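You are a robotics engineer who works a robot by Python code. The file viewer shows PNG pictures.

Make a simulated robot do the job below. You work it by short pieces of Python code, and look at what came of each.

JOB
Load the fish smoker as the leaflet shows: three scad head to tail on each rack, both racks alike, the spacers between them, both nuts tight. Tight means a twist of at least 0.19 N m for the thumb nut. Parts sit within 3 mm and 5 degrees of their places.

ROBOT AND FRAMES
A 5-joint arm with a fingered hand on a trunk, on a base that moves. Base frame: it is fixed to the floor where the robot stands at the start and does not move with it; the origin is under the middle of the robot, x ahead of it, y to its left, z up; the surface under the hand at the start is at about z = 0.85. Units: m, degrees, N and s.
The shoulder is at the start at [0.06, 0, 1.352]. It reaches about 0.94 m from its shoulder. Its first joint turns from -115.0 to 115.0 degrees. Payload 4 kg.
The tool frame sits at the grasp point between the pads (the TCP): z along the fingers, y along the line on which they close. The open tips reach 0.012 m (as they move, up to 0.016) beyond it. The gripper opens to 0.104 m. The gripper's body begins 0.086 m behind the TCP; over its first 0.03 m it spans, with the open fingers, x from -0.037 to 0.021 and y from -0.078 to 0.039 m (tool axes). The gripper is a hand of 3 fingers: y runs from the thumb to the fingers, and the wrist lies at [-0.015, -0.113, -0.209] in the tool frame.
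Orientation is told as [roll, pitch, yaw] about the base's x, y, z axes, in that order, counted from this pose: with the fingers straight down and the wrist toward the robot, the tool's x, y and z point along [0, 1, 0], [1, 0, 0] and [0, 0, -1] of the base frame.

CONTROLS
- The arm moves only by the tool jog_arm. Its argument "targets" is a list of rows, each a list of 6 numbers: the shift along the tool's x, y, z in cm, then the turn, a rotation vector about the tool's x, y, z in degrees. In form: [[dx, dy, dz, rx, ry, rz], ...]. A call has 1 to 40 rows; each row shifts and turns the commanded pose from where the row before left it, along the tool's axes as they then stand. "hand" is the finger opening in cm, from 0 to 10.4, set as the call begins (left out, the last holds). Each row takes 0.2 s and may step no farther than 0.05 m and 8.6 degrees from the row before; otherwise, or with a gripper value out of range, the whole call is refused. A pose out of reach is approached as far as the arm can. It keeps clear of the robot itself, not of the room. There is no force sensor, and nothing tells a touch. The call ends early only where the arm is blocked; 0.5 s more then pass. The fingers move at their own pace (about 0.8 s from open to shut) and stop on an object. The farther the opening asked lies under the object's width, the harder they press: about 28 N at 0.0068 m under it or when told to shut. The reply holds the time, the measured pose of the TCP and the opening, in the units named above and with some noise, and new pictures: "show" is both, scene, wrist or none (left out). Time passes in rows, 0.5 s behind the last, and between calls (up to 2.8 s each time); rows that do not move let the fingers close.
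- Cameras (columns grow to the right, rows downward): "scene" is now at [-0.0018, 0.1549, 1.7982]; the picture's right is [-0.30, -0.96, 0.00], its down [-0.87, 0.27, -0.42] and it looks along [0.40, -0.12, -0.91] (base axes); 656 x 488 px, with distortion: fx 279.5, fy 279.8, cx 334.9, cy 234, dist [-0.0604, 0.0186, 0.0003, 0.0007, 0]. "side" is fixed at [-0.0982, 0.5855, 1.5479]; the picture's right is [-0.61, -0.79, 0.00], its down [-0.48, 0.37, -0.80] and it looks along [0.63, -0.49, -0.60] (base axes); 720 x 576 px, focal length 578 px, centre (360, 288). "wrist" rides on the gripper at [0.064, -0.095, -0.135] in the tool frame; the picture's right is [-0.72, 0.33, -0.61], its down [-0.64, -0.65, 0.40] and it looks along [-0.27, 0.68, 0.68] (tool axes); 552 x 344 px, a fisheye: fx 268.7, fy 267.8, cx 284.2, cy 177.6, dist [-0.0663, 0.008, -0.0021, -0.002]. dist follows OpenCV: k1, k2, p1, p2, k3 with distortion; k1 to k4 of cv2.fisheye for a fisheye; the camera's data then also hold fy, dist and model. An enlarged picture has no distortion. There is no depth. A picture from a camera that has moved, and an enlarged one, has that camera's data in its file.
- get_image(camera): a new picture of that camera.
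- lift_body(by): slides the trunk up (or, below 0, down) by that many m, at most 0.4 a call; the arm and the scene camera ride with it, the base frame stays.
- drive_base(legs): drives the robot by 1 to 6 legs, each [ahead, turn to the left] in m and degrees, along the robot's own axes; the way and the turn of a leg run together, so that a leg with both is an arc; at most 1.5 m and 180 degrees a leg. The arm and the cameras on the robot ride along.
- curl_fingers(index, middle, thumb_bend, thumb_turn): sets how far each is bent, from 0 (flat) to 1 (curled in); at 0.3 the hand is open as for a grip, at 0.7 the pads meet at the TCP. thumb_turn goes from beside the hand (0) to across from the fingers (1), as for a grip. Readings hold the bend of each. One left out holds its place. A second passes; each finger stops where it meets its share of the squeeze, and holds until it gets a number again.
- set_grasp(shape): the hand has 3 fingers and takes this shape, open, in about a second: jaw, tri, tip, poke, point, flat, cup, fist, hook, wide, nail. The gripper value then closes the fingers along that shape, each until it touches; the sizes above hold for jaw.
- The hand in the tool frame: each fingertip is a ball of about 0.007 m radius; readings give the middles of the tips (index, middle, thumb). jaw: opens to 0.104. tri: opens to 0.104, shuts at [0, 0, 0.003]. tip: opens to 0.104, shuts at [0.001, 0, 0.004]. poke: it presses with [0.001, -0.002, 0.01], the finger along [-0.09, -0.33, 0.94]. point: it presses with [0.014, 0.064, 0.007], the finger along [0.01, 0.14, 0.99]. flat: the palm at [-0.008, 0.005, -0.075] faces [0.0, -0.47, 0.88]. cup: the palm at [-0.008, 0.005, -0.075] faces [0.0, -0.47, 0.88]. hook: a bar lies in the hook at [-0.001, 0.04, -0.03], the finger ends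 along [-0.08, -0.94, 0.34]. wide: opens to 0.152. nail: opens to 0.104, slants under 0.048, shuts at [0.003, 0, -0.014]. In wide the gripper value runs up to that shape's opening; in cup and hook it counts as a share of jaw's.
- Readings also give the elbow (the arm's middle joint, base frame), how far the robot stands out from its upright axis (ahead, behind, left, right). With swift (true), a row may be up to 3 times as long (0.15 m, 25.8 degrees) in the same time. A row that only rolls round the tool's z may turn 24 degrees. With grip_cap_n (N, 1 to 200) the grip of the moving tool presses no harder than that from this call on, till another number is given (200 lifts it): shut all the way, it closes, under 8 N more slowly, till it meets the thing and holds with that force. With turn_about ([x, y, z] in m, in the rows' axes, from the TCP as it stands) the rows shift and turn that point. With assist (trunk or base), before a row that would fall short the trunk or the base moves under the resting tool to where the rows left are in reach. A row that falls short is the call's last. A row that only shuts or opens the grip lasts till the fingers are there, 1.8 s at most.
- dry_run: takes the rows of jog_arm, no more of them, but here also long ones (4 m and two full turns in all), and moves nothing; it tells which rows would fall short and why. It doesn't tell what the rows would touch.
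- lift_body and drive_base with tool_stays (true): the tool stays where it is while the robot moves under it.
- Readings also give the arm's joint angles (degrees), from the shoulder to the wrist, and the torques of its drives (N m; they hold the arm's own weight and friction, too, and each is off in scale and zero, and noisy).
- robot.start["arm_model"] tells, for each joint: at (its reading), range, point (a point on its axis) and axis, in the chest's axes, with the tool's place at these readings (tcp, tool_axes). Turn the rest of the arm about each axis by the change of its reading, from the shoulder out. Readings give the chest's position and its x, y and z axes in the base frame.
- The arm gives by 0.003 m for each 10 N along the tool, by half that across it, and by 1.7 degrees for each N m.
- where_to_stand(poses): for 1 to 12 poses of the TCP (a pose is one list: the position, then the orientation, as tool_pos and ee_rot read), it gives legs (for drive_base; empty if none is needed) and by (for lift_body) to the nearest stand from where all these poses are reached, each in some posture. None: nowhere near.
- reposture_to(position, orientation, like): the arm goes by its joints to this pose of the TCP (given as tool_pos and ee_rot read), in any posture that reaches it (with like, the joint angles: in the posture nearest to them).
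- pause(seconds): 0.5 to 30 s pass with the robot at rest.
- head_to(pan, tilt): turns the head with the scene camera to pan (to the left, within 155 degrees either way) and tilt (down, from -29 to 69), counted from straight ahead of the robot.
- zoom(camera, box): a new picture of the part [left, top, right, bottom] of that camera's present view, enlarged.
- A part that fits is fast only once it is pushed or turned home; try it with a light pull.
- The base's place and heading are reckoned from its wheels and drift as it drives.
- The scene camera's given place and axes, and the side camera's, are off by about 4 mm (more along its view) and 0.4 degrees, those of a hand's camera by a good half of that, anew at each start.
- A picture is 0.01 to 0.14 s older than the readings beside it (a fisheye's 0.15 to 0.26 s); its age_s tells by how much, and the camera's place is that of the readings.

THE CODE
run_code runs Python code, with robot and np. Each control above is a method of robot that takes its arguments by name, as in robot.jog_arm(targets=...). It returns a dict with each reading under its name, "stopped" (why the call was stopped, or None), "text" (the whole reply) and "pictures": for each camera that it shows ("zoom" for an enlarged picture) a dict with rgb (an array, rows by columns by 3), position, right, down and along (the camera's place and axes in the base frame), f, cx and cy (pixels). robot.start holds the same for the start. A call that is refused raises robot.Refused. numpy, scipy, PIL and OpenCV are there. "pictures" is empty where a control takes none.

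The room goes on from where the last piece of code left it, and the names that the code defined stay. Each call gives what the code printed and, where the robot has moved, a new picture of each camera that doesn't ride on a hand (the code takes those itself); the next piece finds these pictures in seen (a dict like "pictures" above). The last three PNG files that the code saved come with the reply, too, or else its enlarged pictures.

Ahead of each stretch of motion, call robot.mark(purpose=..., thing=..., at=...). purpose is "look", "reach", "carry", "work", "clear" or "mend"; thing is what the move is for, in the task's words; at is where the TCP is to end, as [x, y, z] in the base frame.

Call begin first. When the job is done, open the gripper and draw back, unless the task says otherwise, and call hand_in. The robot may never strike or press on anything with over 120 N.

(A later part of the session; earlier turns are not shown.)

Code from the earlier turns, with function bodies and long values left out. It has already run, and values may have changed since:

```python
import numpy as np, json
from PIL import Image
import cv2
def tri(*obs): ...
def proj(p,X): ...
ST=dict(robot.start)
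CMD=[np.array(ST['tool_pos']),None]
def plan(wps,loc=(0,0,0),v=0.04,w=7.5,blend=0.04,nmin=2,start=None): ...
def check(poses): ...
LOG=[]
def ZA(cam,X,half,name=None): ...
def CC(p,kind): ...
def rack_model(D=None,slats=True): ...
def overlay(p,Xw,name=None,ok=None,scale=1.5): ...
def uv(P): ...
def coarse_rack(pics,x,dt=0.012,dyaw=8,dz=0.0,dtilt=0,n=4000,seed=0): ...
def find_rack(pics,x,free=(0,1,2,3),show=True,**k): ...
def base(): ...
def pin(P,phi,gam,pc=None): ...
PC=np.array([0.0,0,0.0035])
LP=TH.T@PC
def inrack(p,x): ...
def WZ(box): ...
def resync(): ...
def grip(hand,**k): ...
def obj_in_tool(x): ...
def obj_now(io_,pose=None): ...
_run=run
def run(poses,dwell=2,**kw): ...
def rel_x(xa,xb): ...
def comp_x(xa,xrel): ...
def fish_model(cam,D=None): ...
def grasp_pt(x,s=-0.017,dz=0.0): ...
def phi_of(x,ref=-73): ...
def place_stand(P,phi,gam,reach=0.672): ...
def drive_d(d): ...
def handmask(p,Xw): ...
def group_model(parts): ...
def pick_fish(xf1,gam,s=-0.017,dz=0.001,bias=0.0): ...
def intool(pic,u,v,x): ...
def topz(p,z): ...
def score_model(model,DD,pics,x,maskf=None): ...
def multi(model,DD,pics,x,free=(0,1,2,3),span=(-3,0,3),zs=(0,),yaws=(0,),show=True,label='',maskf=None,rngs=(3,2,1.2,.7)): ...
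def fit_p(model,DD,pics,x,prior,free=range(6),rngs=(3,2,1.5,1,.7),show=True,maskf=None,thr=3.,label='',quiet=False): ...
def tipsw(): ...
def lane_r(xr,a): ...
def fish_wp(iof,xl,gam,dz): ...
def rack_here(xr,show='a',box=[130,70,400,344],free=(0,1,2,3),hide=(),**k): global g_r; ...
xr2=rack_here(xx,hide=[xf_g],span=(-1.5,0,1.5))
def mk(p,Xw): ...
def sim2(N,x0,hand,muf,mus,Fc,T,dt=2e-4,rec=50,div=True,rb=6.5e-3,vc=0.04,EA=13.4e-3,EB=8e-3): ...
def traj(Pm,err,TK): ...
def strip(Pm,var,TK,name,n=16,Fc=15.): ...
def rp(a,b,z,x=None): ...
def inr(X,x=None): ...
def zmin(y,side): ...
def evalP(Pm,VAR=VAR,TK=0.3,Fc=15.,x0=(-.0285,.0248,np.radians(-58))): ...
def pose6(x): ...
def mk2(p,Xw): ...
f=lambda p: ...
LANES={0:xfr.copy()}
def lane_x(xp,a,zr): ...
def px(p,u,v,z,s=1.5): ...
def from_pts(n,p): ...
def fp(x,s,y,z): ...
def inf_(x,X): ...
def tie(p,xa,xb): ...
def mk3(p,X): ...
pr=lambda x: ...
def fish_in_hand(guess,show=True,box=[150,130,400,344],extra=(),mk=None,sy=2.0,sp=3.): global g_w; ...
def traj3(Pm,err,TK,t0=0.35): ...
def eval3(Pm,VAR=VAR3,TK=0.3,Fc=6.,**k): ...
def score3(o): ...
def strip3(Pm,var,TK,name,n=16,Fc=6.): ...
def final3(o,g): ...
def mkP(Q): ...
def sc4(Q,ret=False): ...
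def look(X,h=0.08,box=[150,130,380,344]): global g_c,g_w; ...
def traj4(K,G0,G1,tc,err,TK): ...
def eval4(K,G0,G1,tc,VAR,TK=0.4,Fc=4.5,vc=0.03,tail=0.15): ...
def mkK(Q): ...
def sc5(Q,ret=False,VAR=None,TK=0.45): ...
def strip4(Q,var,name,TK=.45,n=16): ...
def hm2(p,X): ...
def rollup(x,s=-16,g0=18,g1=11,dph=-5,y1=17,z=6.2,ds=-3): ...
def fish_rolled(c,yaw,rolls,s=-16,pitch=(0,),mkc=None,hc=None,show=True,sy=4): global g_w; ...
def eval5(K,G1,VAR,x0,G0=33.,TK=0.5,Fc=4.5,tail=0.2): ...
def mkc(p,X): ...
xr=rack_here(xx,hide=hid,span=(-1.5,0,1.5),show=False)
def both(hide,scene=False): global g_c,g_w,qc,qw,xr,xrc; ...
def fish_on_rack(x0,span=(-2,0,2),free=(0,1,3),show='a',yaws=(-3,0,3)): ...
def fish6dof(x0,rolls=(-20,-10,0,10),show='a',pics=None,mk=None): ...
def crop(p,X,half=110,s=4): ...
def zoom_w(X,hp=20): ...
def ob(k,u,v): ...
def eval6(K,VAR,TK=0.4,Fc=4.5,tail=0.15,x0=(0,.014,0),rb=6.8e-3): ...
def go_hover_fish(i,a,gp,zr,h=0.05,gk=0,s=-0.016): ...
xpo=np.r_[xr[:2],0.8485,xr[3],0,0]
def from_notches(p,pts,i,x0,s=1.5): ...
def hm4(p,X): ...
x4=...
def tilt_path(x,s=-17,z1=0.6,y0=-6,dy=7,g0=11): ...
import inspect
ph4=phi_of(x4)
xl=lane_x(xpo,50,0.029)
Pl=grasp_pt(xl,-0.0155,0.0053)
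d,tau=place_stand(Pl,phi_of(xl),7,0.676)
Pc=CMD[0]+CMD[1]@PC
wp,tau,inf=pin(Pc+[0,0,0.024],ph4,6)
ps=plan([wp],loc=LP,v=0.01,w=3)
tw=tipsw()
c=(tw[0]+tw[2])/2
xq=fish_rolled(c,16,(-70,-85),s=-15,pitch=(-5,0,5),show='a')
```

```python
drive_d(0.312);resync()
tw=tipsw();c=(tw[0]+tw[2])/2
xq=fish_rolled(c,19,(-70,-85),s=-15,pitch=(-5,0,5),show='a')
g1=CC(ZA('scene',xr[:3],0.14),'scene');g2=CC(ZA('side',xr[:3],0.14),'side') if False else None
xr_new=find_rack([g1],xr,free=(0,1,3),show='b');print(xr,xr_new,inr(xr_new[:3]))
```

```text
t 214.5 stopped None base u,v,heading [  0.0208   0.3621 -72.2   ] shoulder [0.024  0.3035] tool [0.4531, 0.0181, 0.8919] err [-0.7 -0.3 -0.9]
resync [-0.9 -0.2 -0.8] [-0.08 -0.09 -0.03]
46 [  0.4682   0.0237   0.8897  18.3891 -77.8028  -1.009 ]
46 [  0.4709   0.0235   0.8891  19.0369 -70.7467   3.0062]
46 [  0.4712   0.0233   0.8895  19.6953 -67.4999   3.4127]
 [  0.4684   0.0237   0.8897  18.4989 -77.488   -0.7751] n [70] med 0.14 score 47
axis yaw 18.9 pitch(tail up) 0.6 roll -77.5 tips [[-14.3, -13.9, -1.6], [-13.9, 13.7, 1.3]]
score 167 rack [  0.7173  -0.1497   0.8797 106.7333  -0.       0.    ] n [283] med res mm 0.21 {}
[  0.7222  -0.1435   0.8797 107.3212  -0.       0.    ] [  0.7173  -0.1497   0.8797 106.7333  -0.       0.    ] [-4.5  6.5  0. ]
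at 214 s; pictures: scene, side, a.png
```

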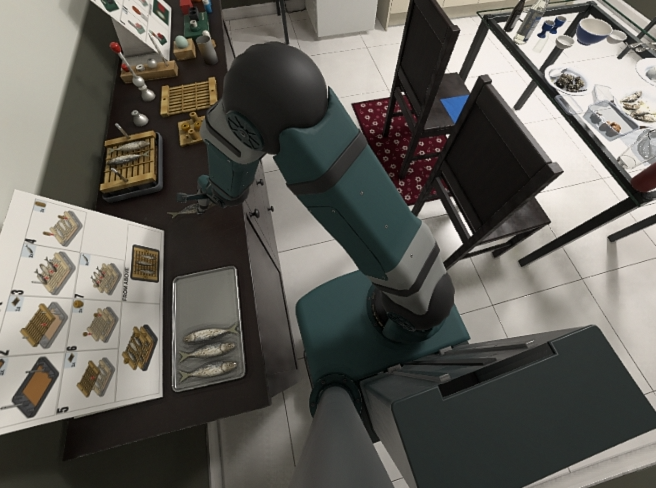

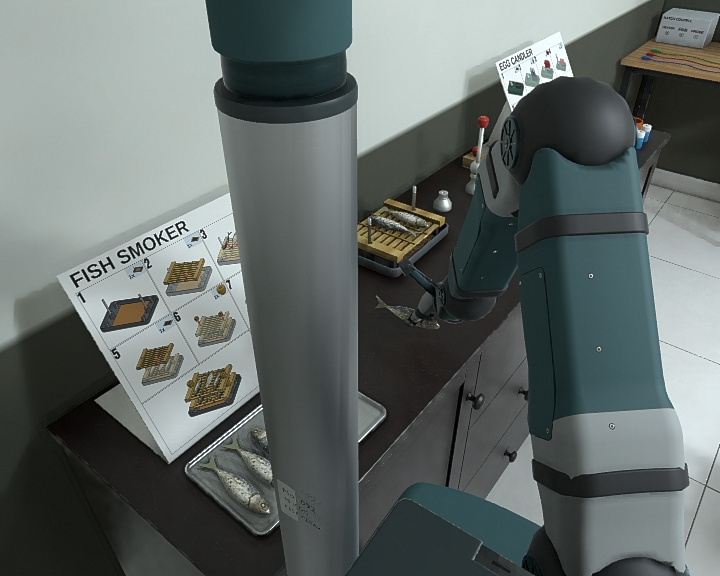

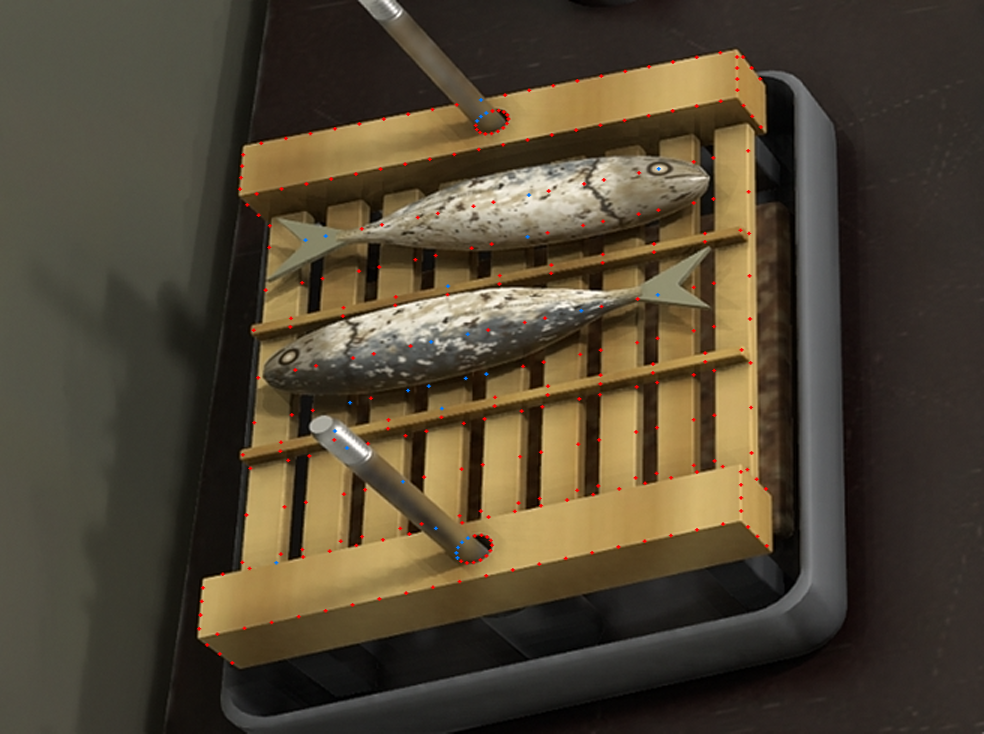

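```python
xr=xr_new.copy();xpo=np.r_[xr[:2],0.8485,xr[3],0,0]
Pc=CMD[0]+CMD[1]@PC;print('now in rack',inr(Pc))
tw=tipsw();phnow=np.degrees(np.arctan2(CMD[1][1,1],CMD[1][0,1]));print('closing line',phnow)
want=xr[3]-90;phl=phnow+(want-18.9);print(phl)
w1=pin(rp(95,135,45),phl,6)[0];w2=pin(rp(52,100,44),phl,6)[0];w3=pin(rp(51,20,36),phl,6)[0];w4,tau,inf=pin(rp(51,15,29),phl,6);print(tau,inf)
ps=plan([w1,w2,w3,w4],loc=LP,v=0.025,blend=0.03);check(ps)
iof=obj_in_tool(xq)
for p in ps:
    xo=obj_now(iof,p);print(inr(p[0]+p[1]@PC),'tail',inr(fp(xo,68,0,0)))
```

```text
now in rack [237.2 202.8   9.5]
closing line -73.79378712494336
-75.9605256546684
41.391525588083006 {'az': np.float64(-31.38075518553112), 'roll': np.float64(-60.93229747658992), 'lat': np.float64(1.1505240109742495e-14), 'reach': np.float64(0.6688127393892851)}
n 14 reach 0.429..0.669 roll [-55. -61.] az [-33. -31.]
[228.5 198.6  11.7] tail [231.5 116.3  12.7]
[211.1 190.3  16. ] tail [213.7 108.   16.7]
[189.4 180.   21.4] tail [191.5  97.7  21.7]
[167.6 169.6  26.9] tail [169.4  87.3  26.8]
[145.9 159.3  32.3] tail [147.2  76.9  31.8]
[124.2 148.9  37.7] tail [125.   66.6  37. ]
[102.7 137.7  42.3] tail [103.2  55.4  41.4]
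[ 82.1 124.3  44.5] tail [82.5 42.  43.5]
[ 63.7 108.   44.1] tail [64.  25.7 43.4]
[53.4 85.9 42.5] tail [53.4  3.6 43.5]
[51.5 61.5 40.1] tail [ 51.3 -20.8  44.1]
[51.2 36.9 37.5] tail [ 50.7 -45.1  44.5]
[51.  20.8 34.5] tail [ 50.3 -61.1  43.5]
[51. 15. 29.] tail [ 50.2 -66.8  38.8]
at 214 s; pictures: none, as the robot has not moved
```

```python
robot.mark(purpose='carry',thing='scad',at=list(map(float,w4[0])))
run(ps,dwell=1)
xo=obj_now(iof);tw=tipsw();c=(tw[0]+tw[2])/2
xq=fish_rolled(c,xo[3],(-70,-85),s=-14,pitch=(-7,0),show='a')
xr2=rack_here(xr,hide=[xq]+[comp_x(xr,h) for h in LANES],span=(-3,0,3),show='b');print(xr,inr(xr2[:3]))
```

```text
t 217.7 stopped None pos [ 0.6874 -0.1058  0.912 ] err mm [1.3 0.2 0.7] deg [ 0.   -0.01  0.16] q [-41.2  69.9  45.8  15.4  60.8] chest [-0.071, 0.3567, 1.1088]
42 [  0.7046  -0.101    0.9076  10.8048 -87.1007   0.8044]
42 [  0.7049  -0.1019   0.9098  11.7048 -71.2639  -3.7185]
42 [  0.7046  -0.1019   0.9101  12.1248 -70.4757  -4.0356]
 [  0.7053  -0.1009   0.9072  10.901  -88.1467   1.8874] n [59] med 0.10 score 43
axis yaw 9.7 pitch(tail up) -1.2 roll -88.2 tips [[-15.6, -15.1, -1.1], [-20.5, 11.9, 3.0]]
Traceback (most recent call last):
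  File "code169", line 5, in <module>
    xr2=rack_here(xr,hide=[xq]+[comp_x(xr,h) for h in LANES],span=(-3,0,3),show='b');print(xr,inr(xr2[:3]))
                                ~~~~~~^^^^^^
  File "code56", line 5, in comp_x
    ta,Ra=pose6(xa);tb,Rb=pose6(xrel);return x_of(ta+Ra@tb,Ra@Rb)
                          ~~~~~^^^^^^
  File "code105", line 2, in pose6
    return np.array(x[:3]),Rz(x[3])@Rot.from_rotvec([x[4],x[5],0],degrees=True).as_matrix()
                    ~^^^^
TypeError: 'int' object is not subscriptable
at 218 s; pictures: scene, side, a.png
```

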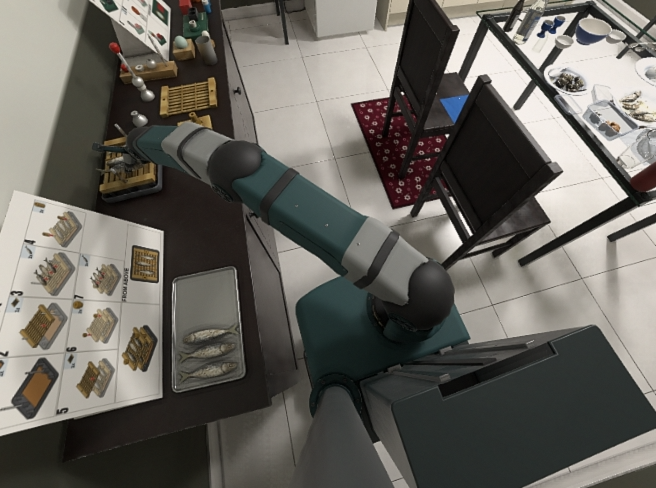

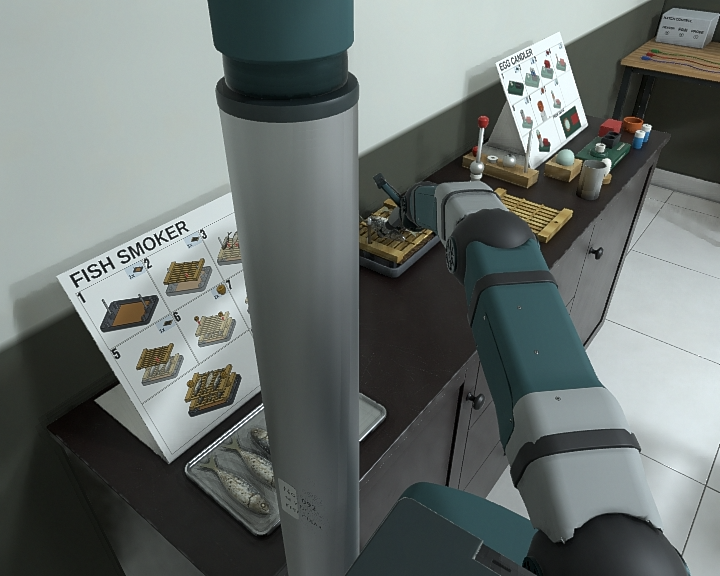

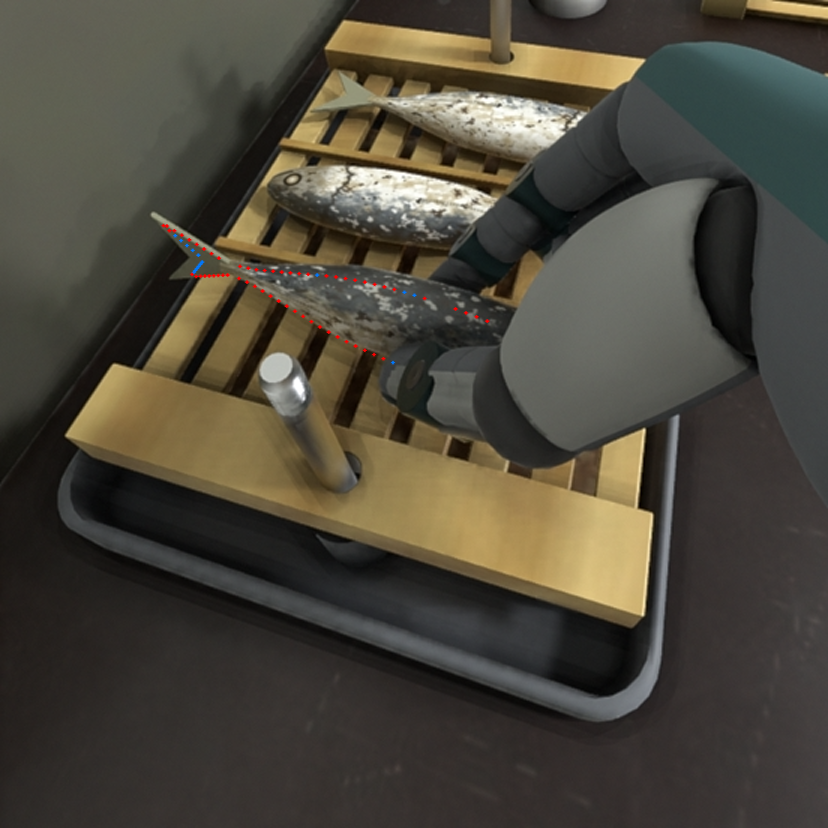

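```python
print(LANES)
xq=obj_now(iof)
hid=[xq]+[comp_x(xr,h) for h in LANES.values()]
g_r=WZ([130,70,400,344])
xc=coarse_rack([g_r],xr,dt=0.008,dyaw=3);print(inr(xc[:3]),xc[3])
xr2=rack_here(xc,hide=hid,span=(-1,0,1),zs=(-1,0,1),show='b');print(xr,inr(xr2[:3]))
g_w=WZ([150,130,400,344])
t,R=pose6(xq);overlay(g_w,fish_model(R.T@(g_w['position']-t))[0]@R.T+t,'a.png')
print('fish in rack',rel_x(xr2,xq),inr(tipsw(),xr2))
```

```text
{0: array([-0.0012,  0.0002,  0.014 , 91.1975,  0.    ,  0.    ]), -50: array([ -0.0492,   0.0007,   0.014 , -92.3   ,   0.    ,   0.    ])}
[0.9 3.  0. ] 106.66617062876054
rack 1472 [  0.7143  -0.15     0.879  106.575   -0.       0.    ] n [124] med 0.09 score 95 {}
[  0.7173  -0.1497   0.8797 106.7333  -0.       0.    ] [ 0.6  2.9 -0.7]
fish in rack [  0.0503  -0.002    0.0317 -95.717  -77.192   -9.1271] [[36.5 11.9 27.4]
 [51.3 57.2 69.6]
 [63.9 13.5 31.6]]
at 218 s; pictures: b.png, a.png
```

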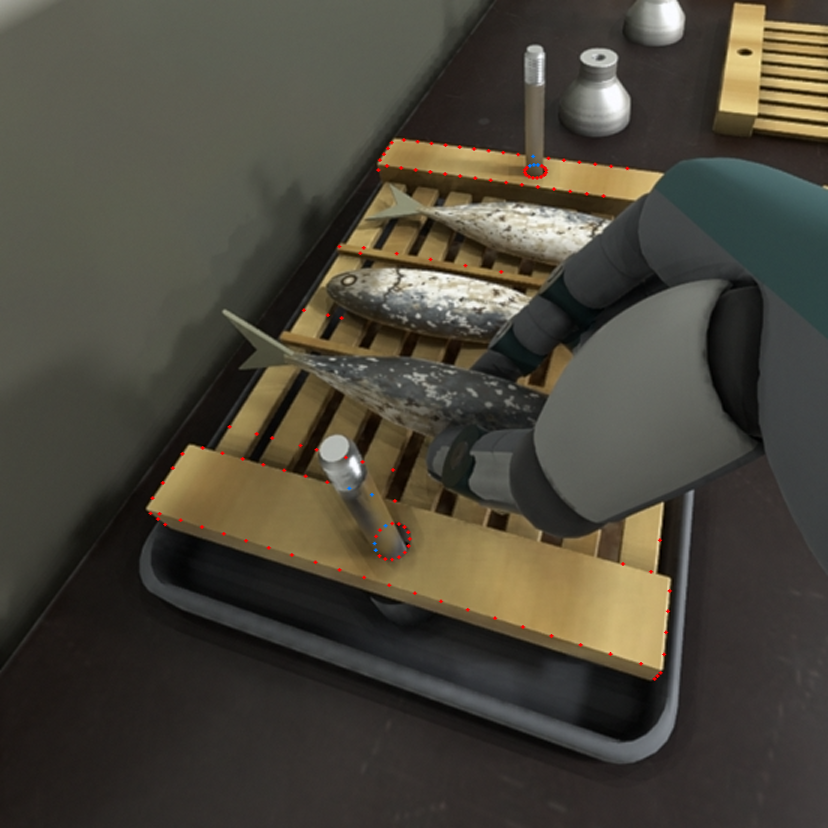

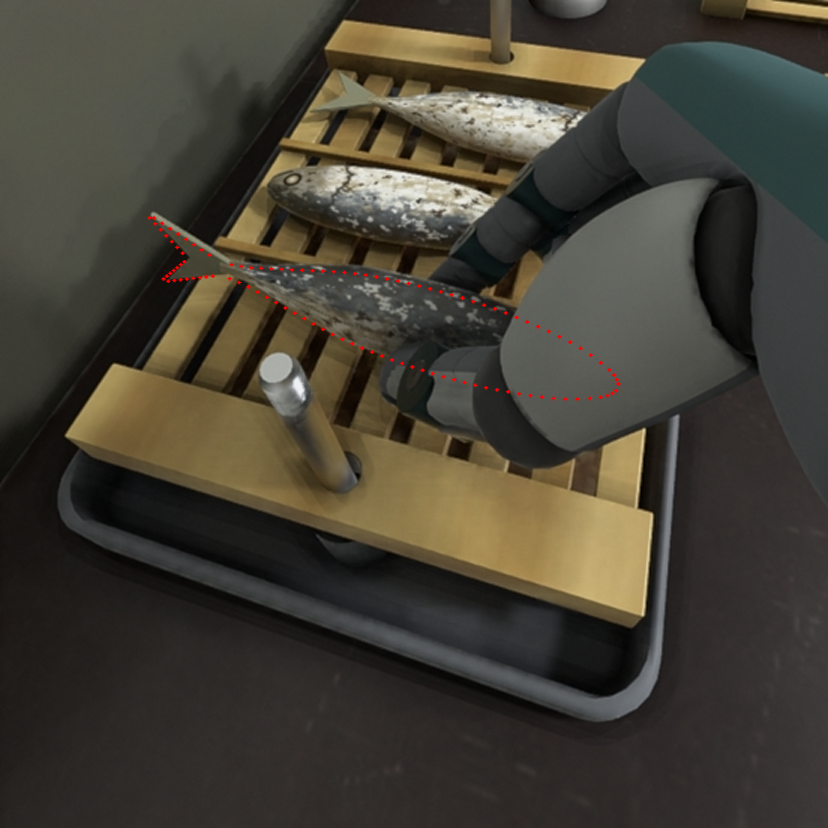

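```python
xr=xr2.copy();xpo=np.r_[xr[:2],0.8485,xr[3],0,0]
print(inr(CMD[0]+CMD[1]@PC))
ps=plan([pin(rp(52.5,13.0,19.8),phl,6)[0]],loc=LP,v=0.005,w=3);check(ps)
run(ps,dwell=0)
robot.mark(purpose='clear',thing='scad',at=list(map(float,rp(46,13,19.8))))
ps=plan([pin(rp(47,13.0,19.8),phl+1,2)[0]],loc=LP,v=0.003,w=3);check(ps)
run(ps,dwell=0,hand=2.1,grip_cap_n=3)
tw=tipsw();c=(tw[0]+tw[2])/2;print(inr(tw))
g_w=WZ([150,130,400,344]);Image.fromarray(cv2.resize(g_w['rgb'],None,fx=1.4,fy=1.4,interpolation=cv2.INTER_CUBIC)).save('a.png')
```

```text
[50.4 12.2 29.7]
n 4 reach 0.667..0.668 roll [-61. -61.] az [-31. -31.]
t 218.9 stopped None pos [ 0.6856 -0.1043  0.902 ] err mm [ 0.9 -0.   0.6] deg [-0.18 -0.1   0.16] q [-41.2  70.3  46.7  14.1  60.9] chest [-0.071, 0.3566, 1.1088]
n 4 reach 0.661..0.666 roll [-61. -59.] az [-31. -32.]
t 220.2 stopped None pos [ 0.686  -0.1077  0.9002] err mm [-0.1  1.7 -1.1] deg [ 0.18  0.09 -0.04] q [-41.   69.8  49.8   7.4  59.5] chest [-0.071, 0.3568, 1.1088]
[[29.9 13.1 18.4]
 [50.1 56.4 53.3]
 [65.1 12.9 20.3]]
at 220 s; pictures: scene, side, a.png
```

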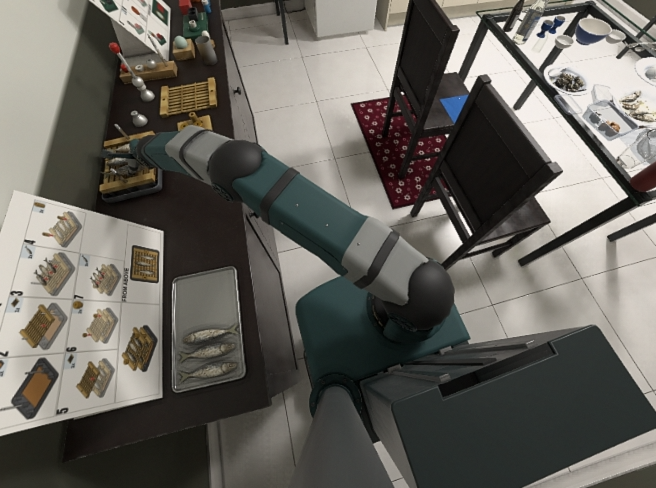

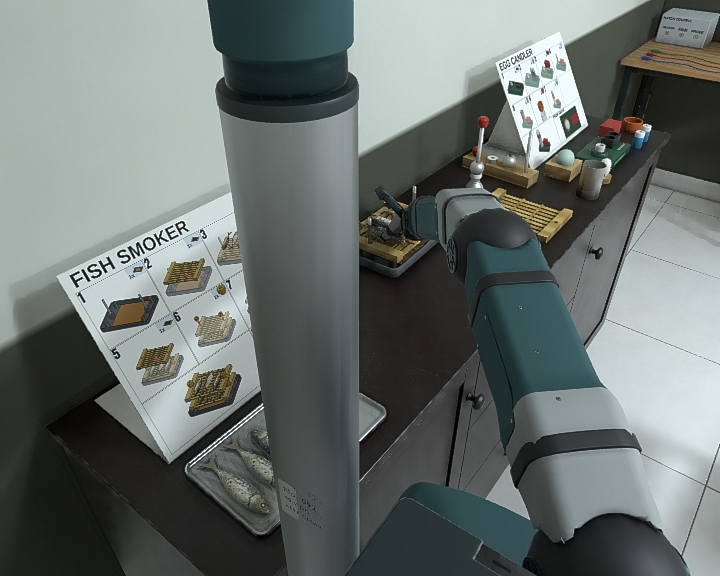

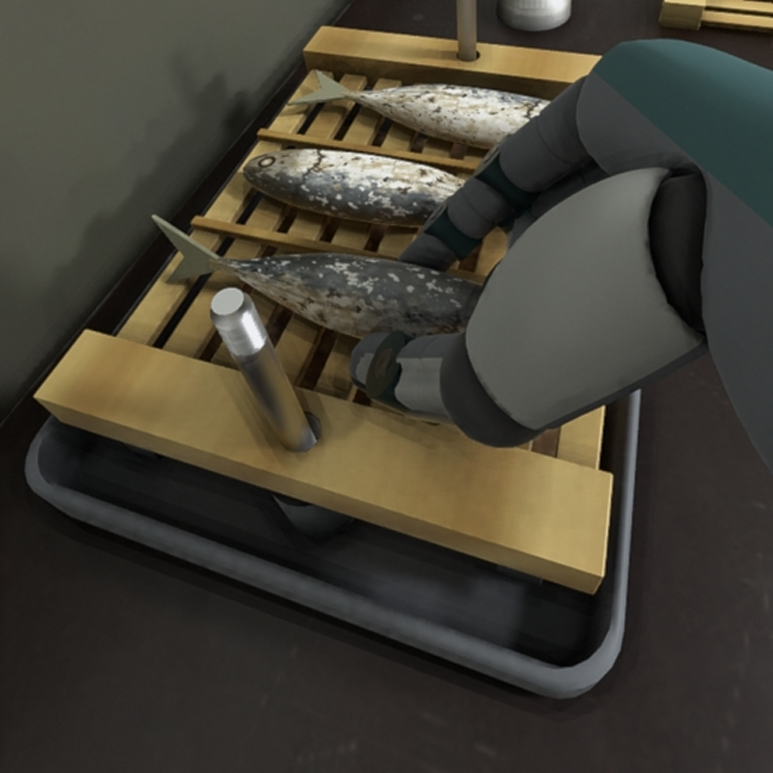

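```python
xq=fish_rolled(rp(46,13,18),16.5,(-45,-55,-65,-75),s=-14,pitch=(0,),show='a');print(rel_x(xr,xq))
g_c=CC(ZA('scene',xr[:3],0.12),'scene');Image.fromarray(cv2.resize(g_c['rgb'],None,fx=1.4,fy=1.4,interpolation=cv2.INTER_CUBIC)).save('b.png')
```

```text
45 [  0.7074  -0.105    0.8972  16.8171 -66.7281   2.7983]
45 [  0.7071  -0.1053   0.8967  16.2554 -63.9476   2.0461]
45 [  0.7072  -0.1053   0.8967  16.2258 -63.9701   2.1143]
 [  0.7073  -0.1051   0.8973  17.011  -66.4313   2.7006] n [71] med 0.10 score 50
axis yaw 15.6 pitch(tail up) -2.1 roll -66.5 tips [[-19.0, -15.5, -0.5], [-19.4, 19.7, 1.3]]
[  0.0451  -0.0061   0.0183 -89.5641 -66.4313   2.7006]
at 220 s; pictures: a.png, b.png
```

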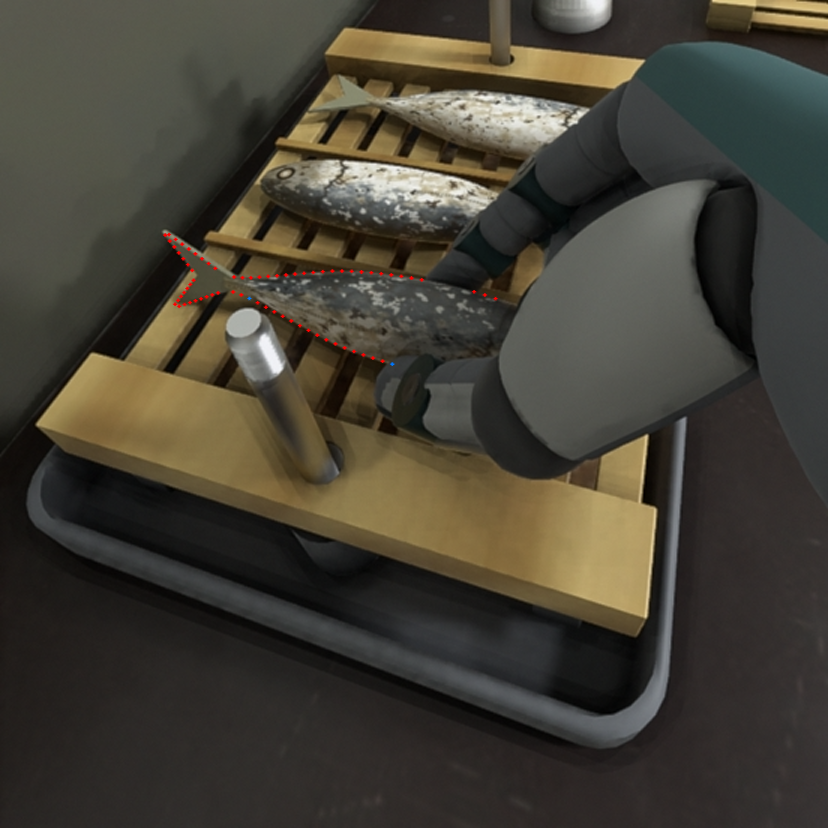

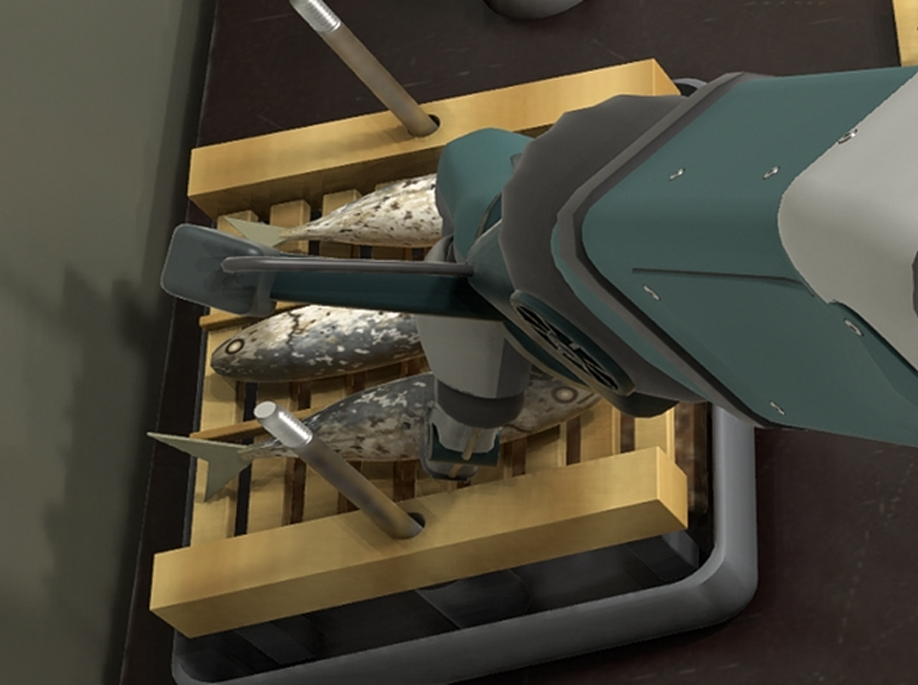

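```python
xr3=rack_here(xr,hide=[xq]+[comp_x(xr,h) for h in LANES.values()],span=(-1,0,1),show=False);print(inr(xr3[:3]))
def mkc(p,Xw):
    q=proj(p,Xw)*1.4;return ~((q[:,0]>430)&(q[:,1]>70)&(q[:,1]<450)) & ~((q[:,0]>160)&(q[:,1]>220)&(q[:,1]<470)&(q[:,0]<440))
xc=coarse_rack([g_c],xr,dt=0.008,dyaw=2)
xrc=multi(lambda cam,D:rack_model(),{},[g_c],xc,free=(0,1,2,3),span=(-1,0,1),maskf=mkc,show='b',rngs=(2,1.2,.7));print(inr(xrc[:3]))
qw=inrack(g_w,xr3);qc=inrack(g_c,xrc)
for a,b in zip([(164,231),(174,307)],[(148,433),(205,502)]):
    X,e=tri((qw,a[0]/1.5,a[1]/1.5),(qc,b[0]/1.4,b[1]/1.4));print(np.round(1000*X,1),round(e*1000,1))
xx=rel_x(xr3,xq);print(xx,1000*fp(xx,67.8,-14.1,0),1000*fp(xx,67.8,14.1,0))
```

```text
rack 1287 [  0.7149  -0.1505   0.8802 106.7004  -0.       0.    ] n [132] med 0.12 score 85 {}
[-0.7 -0.5  1.2]
 1339 [  0.7163  -0.1485   0.8809 106.6899   0.       0.    ] n [129] med 0.14 score 88 {}
[ 0.9 -2.3  1.9]
[ 42.4 -68.1  31.5] 0.4
[ 53.8 -66.2   9.9] 0.4
[  0.0457  -0.0058   0.0171 -89.6894 -66.4313   2.7006] [ 38.8235 -73.8674  27.4833] [ 50.0986 -73.1184   1.6462]
at 220 s; pictures: b.png
```

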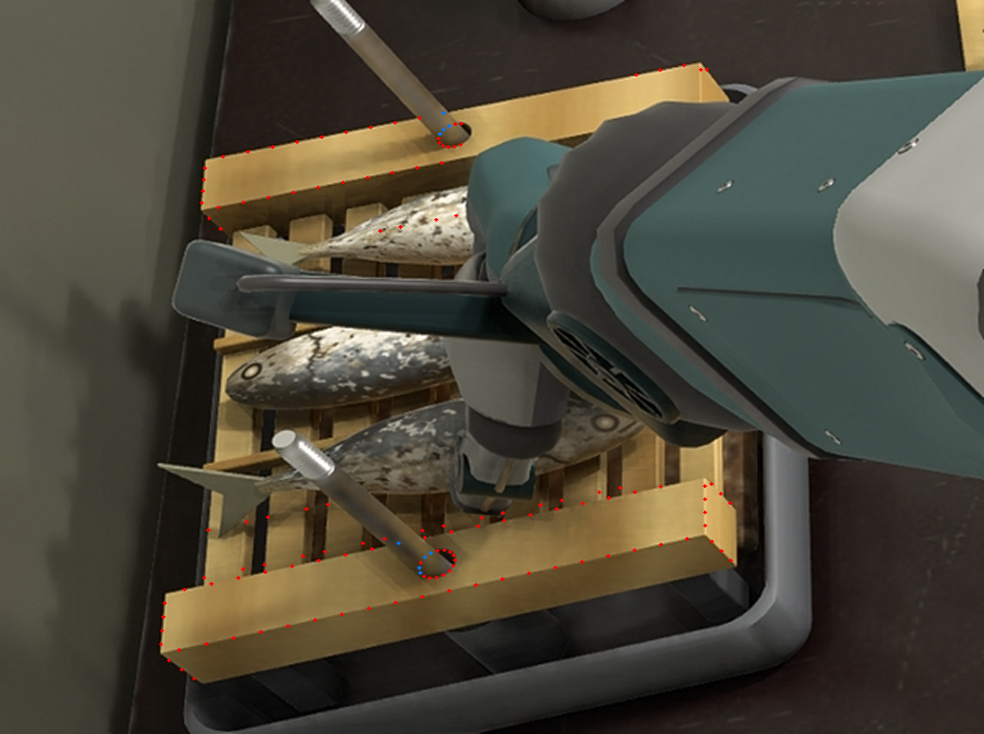

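```python
ps=plan([pin(rp(43,13.5,20.0),phl+1.5,0)[0]],loc=LP,v=0.002,w=3);check(ps)
run(ps,dwell=1,hand=2.9)
tw=tipsw();print(inr(tw))
g_w=WZ([150,130,400,344]);Image.fromarray(cv2.resize(g_w['rgb'],None,fx=1.5,fy=1.5,interpolation=cv2.INTER_CUBIC)).save('a.png')
g_c=CC(ZA('scene',xr[:3],0.12),'scene');Image.fromarray(cv2.resize(g_c['rgb'],None,fx=1.4,fy=1.4,interpolation=cv2.INTER_CUBIC)).save('b.png')
```

```text
n 4 reach 0.660..0.661 roll [-59. -58.] az [-32. -32.]
t 221.5 stopped None pos [ 0.6853 -0.1127  0.9011] err mm [-1.5  0.6 -0.4] deg [0.04 0.21 0.06] q [-40.8  70.1  50.3   4.9  58.1] chest [-0.071, 0.3567, 1.1088]
[[22.5 12.9 20.3]
 [47.  55.1 49.5]
 [65.3 13.5 19.9]]
at 222 s; pictures: scene, side, a.png, b.png
```

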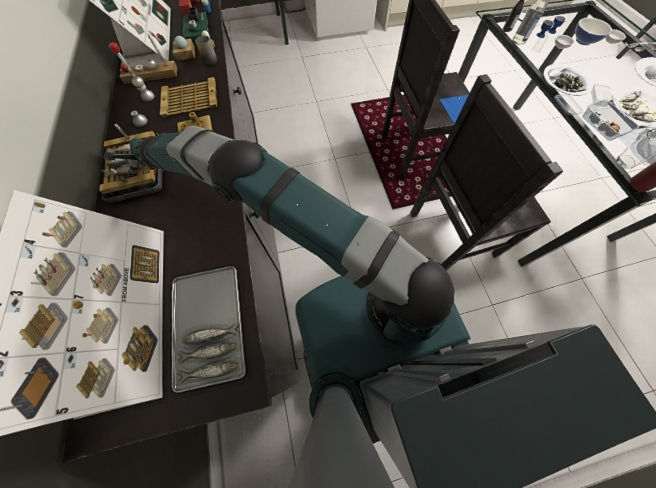

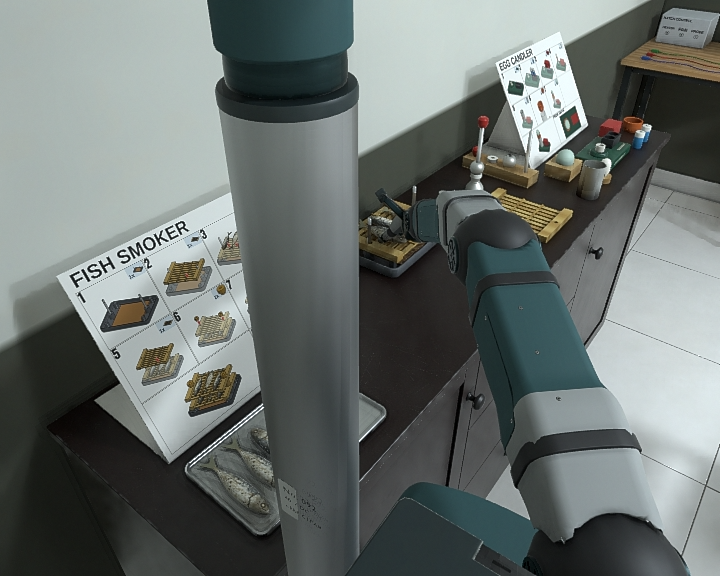

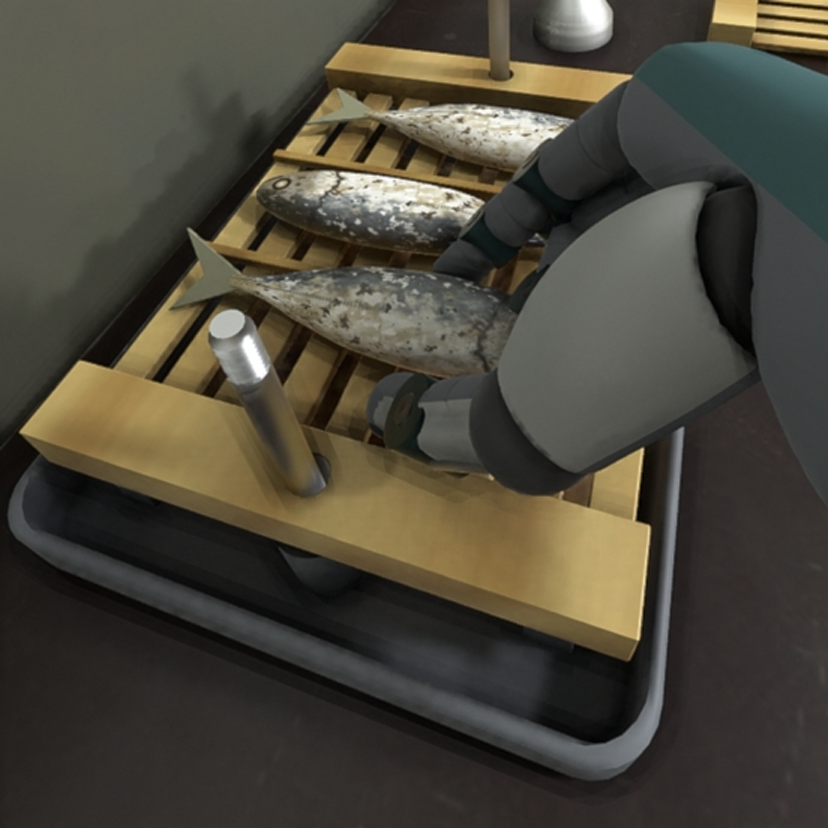

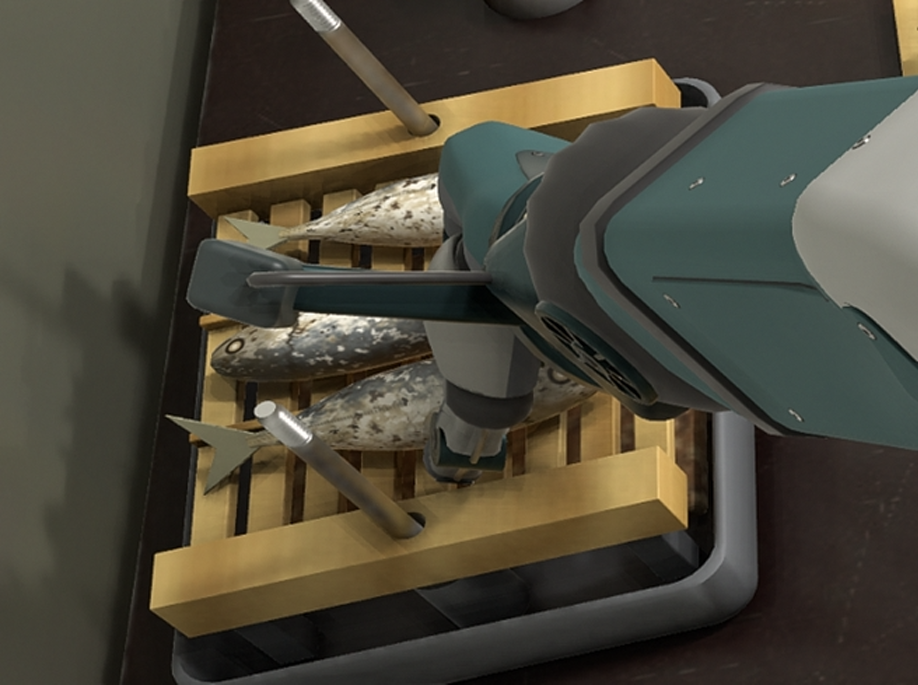

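```python
xr3=rack_here(xr,hide=[xq]+[comp_x(xr,h) for h in LANES.values()],span=(-1,0,1),show=False);print(inr(xr3[:3]))
qw=inrack(g_w,xr3);qc=inrack(g_c,xrc)
for a,b in zip([(188,228),(170,308)],[(167,416),(204,495)]):
    X,e=tri((qw,a[0]/1.5,a[1]/1.5),(qc,b[0]/1.4,b[1]/1.4));print(np.round(1000*X,1),round(e*1000,1))
def mk2(p,Xw):
    if p is qc:
        q=proj(p,Xw)*1.4;return ~((q[:,0]>415)&(q[:,0]<545)) & ~((q[:,0]>250)&(q[:,0]<345)) & (q[:,0]<600)
    return handmask(g_w,Xw@pose6(xr3)[1].T+pose6(xr3)[0])
xx=fish6dof(np.array([0.040,0,0.016,-91,0,0]),rolls=(-45,-35,-25),pics=[qw,qc],mk=mk2,show='ab')
```

```text
rack 1325 [  0.7151  -0.1505   0.8805 106.5779  -0.       0.    ] n [130] med 0.12 score 82 {}
[-0.7 -0.6  1.4]
[ 31.9 -66.9  26.2] 0.6
[ 50.2 -67.3   9.1] 0.3
fish 6dof [  0.0402  -0.0017   0.0169 -89.8707 -42.1122  -0.8227] n [69, 51] med 0.20 score 69
at 222 s; pictures: a.png, b.png
```

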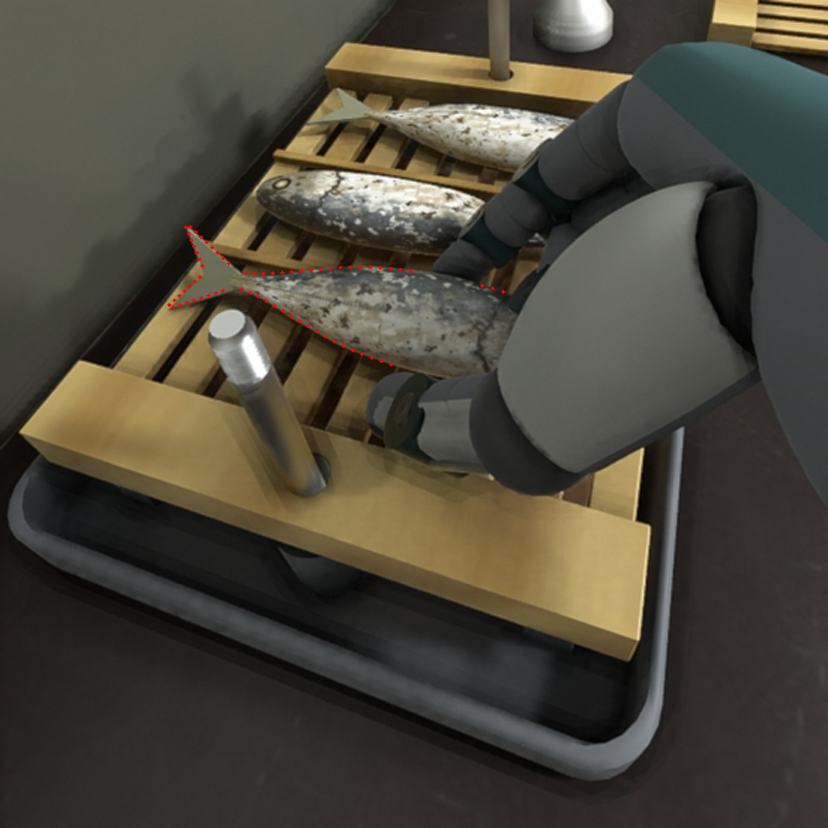

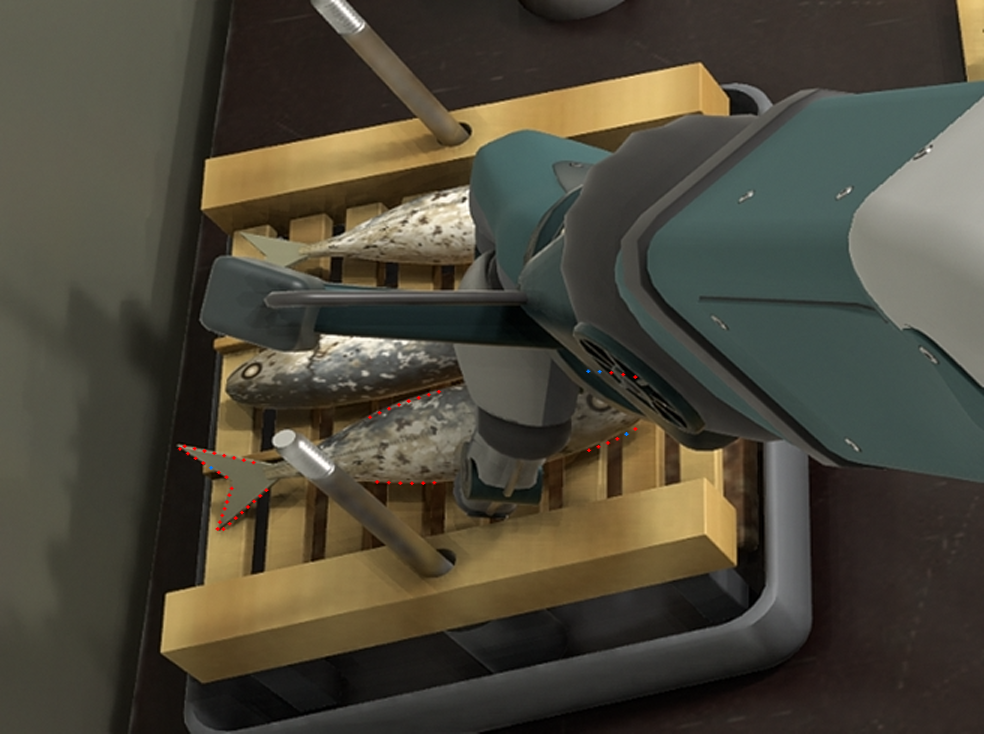

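```python
xr[2]=0.8797
robot.mark(purpose='mend',thing='scad',at=list(map(float,rp(50,14,18.5))))
ps=plan([pin(rp(39.5,13.5,25.0),phl+2,0)[0]],loc=LP,v=0.003,w=3);check(ps)
run(ps,dwell=1)
print(inr(tipsw()))
def two(box=0.12):
    global g_w,g_c,qw,qc,xr3
    xr3=rack_here(xr,hide=[comp_x(xr,xx)]+[comp_x(xr,h) for h in LANES.values()],span=(-1,0,1),show=False);print(inr(xr3[:3]))
    g_w=WZ([150,130,400,344]);g_c=CC(ZA('scene',xr[:3],box),'scene');qw=inrack(g_w,xr3);qc=inrack(g_c,xrc)
two()
xx=fish6dof(np.array([0.037,-0.001,0.015,-90,0,0]),rolls=(-30,-20,-10),pics=[qw,qc],mk=mk2,show='ab')
```

```text
n 5 reach 0.661..0.664 roll [-58. -57.] az [-32. -32.]
t 222.9 stopped None pos [ 0.6877 -0.1155  0.9064] err mm [-0.1  1.2 -0.9] deg [-0.09 -0.06  0.06] q [-40.7  70.4  48.1   7.2  57. ] chest [-0.0711, 0.3568, 1.1088]
[[19.  12.8 25.3]
 [43.1 54.5 55.4]
 [61.8 13.6 24.9]]
rack 1559 [  0.7141  -0.1513   0.8804 106.5989  -0.       0.    ] n [132] med 0.09 score 101 {}
[-1.2  0.5  0.7]
fish 6dof [  0.0368  -0.0028   0.0146 -92.5809 -16.7108  -0.2257] n [69, 51] med 0.14 score 78
at 223 s; pictures: scene, side, a.png, b.png
```

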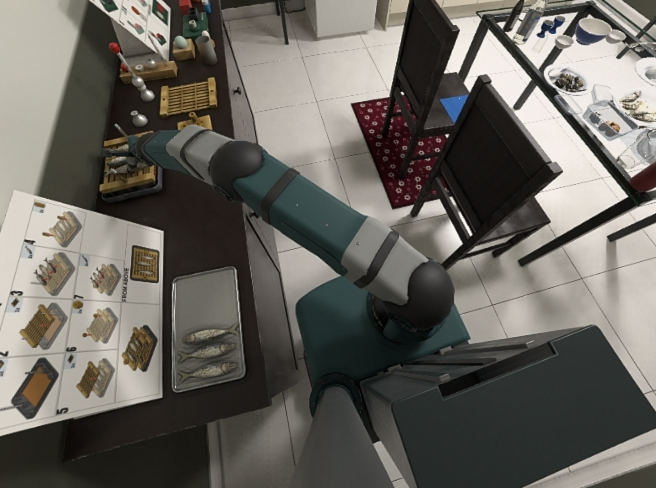

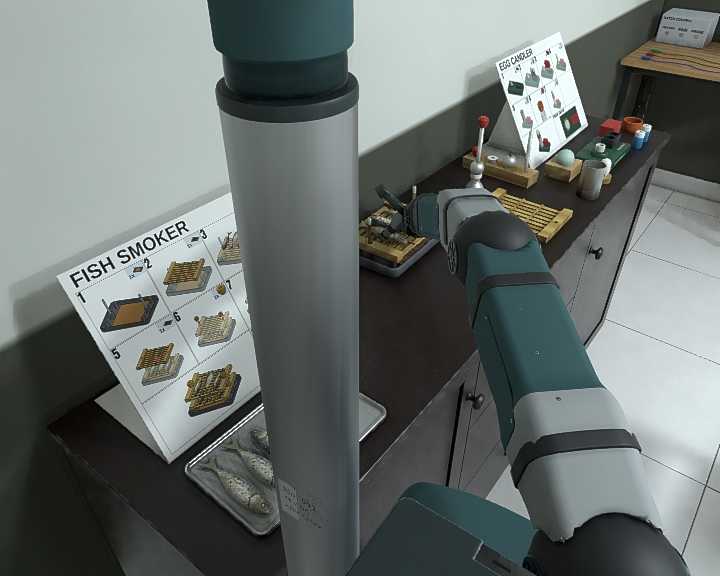

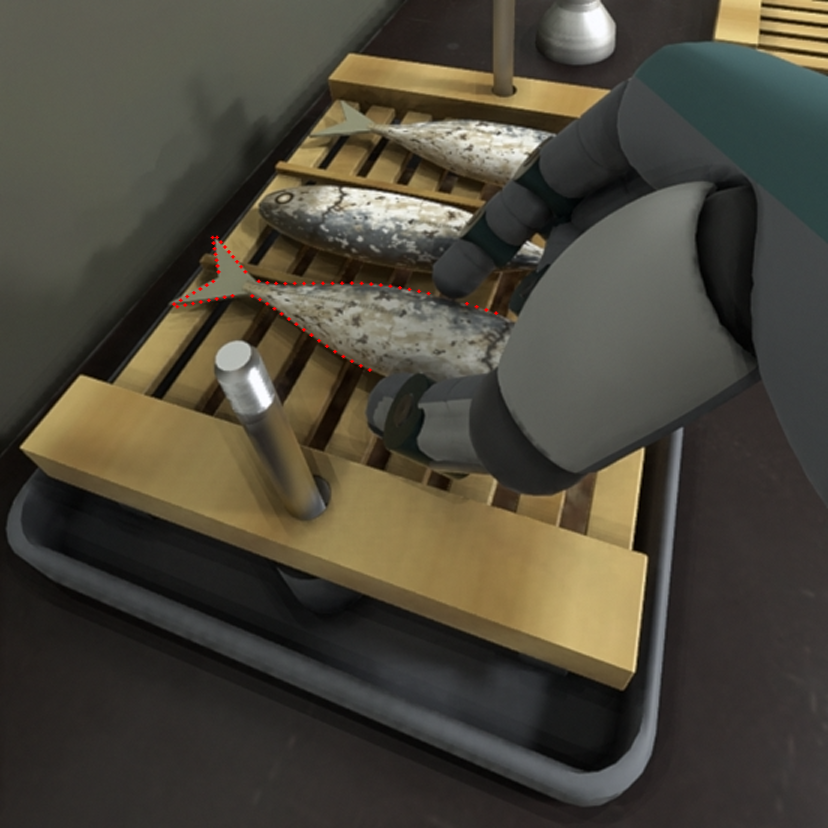

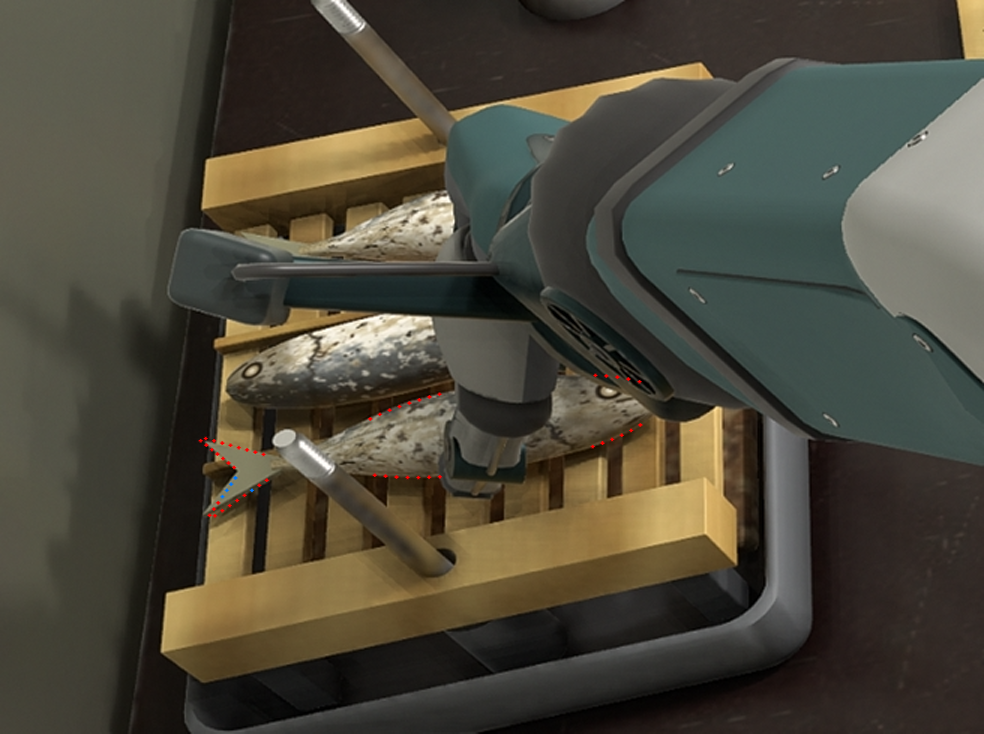

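```python
ph_=xr[3]-180
print(phl,ph_)
ps=plan([pin(rp(42,13.8,21.5),ph_,0)[0],pin(rp(45.5,15,19.0),ph_,0)[0],pin(rp(48.6,16.2,18.4),ph_,1)[0]],loc=LP,v=0.002,w=3,blend=0.002);check(ps)
run(ps,dwell=1,hand=2.12,grip_cap_n=3)
print(inr(tipsw()))
xx=np.array([0.05,-0.001,0.014,-90,0,0]);two()
xx=fish6dof(xx,rolls=(-20,-10,0,10),pics=[qw,qc],mk=mk2,show='ab')
```

```text
-75.9605256546684 -73.42498865963285
n 8 reach 0.661..0.665 roll [-57. -57.] az [-32. -32.]
t 224.8 stopped None pos [ 0.6832 -0.108   0.9017] err mm [0.5 0.8 1. ] deg [ 0.12 -0.4  -0.28] q [-40.9  69.4  50.2   7.7  56.9] chest [-0.0713, 0.3569, 1.1088]
[[31.6 16.8 18.3]
 [51.6 59.7 55.4]
 [65.2 16.7 18.5]]
rack 1464 [  0.7136  -0.1496   0.8765 106.9279  -0.       0.    ] n [140] med 0.12 score 94 {}
[ 0.6  0.6 -3.2]
fish 6dof [  0.0518  -0.002    0.0141 -90.7061  -5.9432   0.3352] n [54, 48] med 0.20 score 58
at 225 s; pictures: scene, side, a.png, b.png
```

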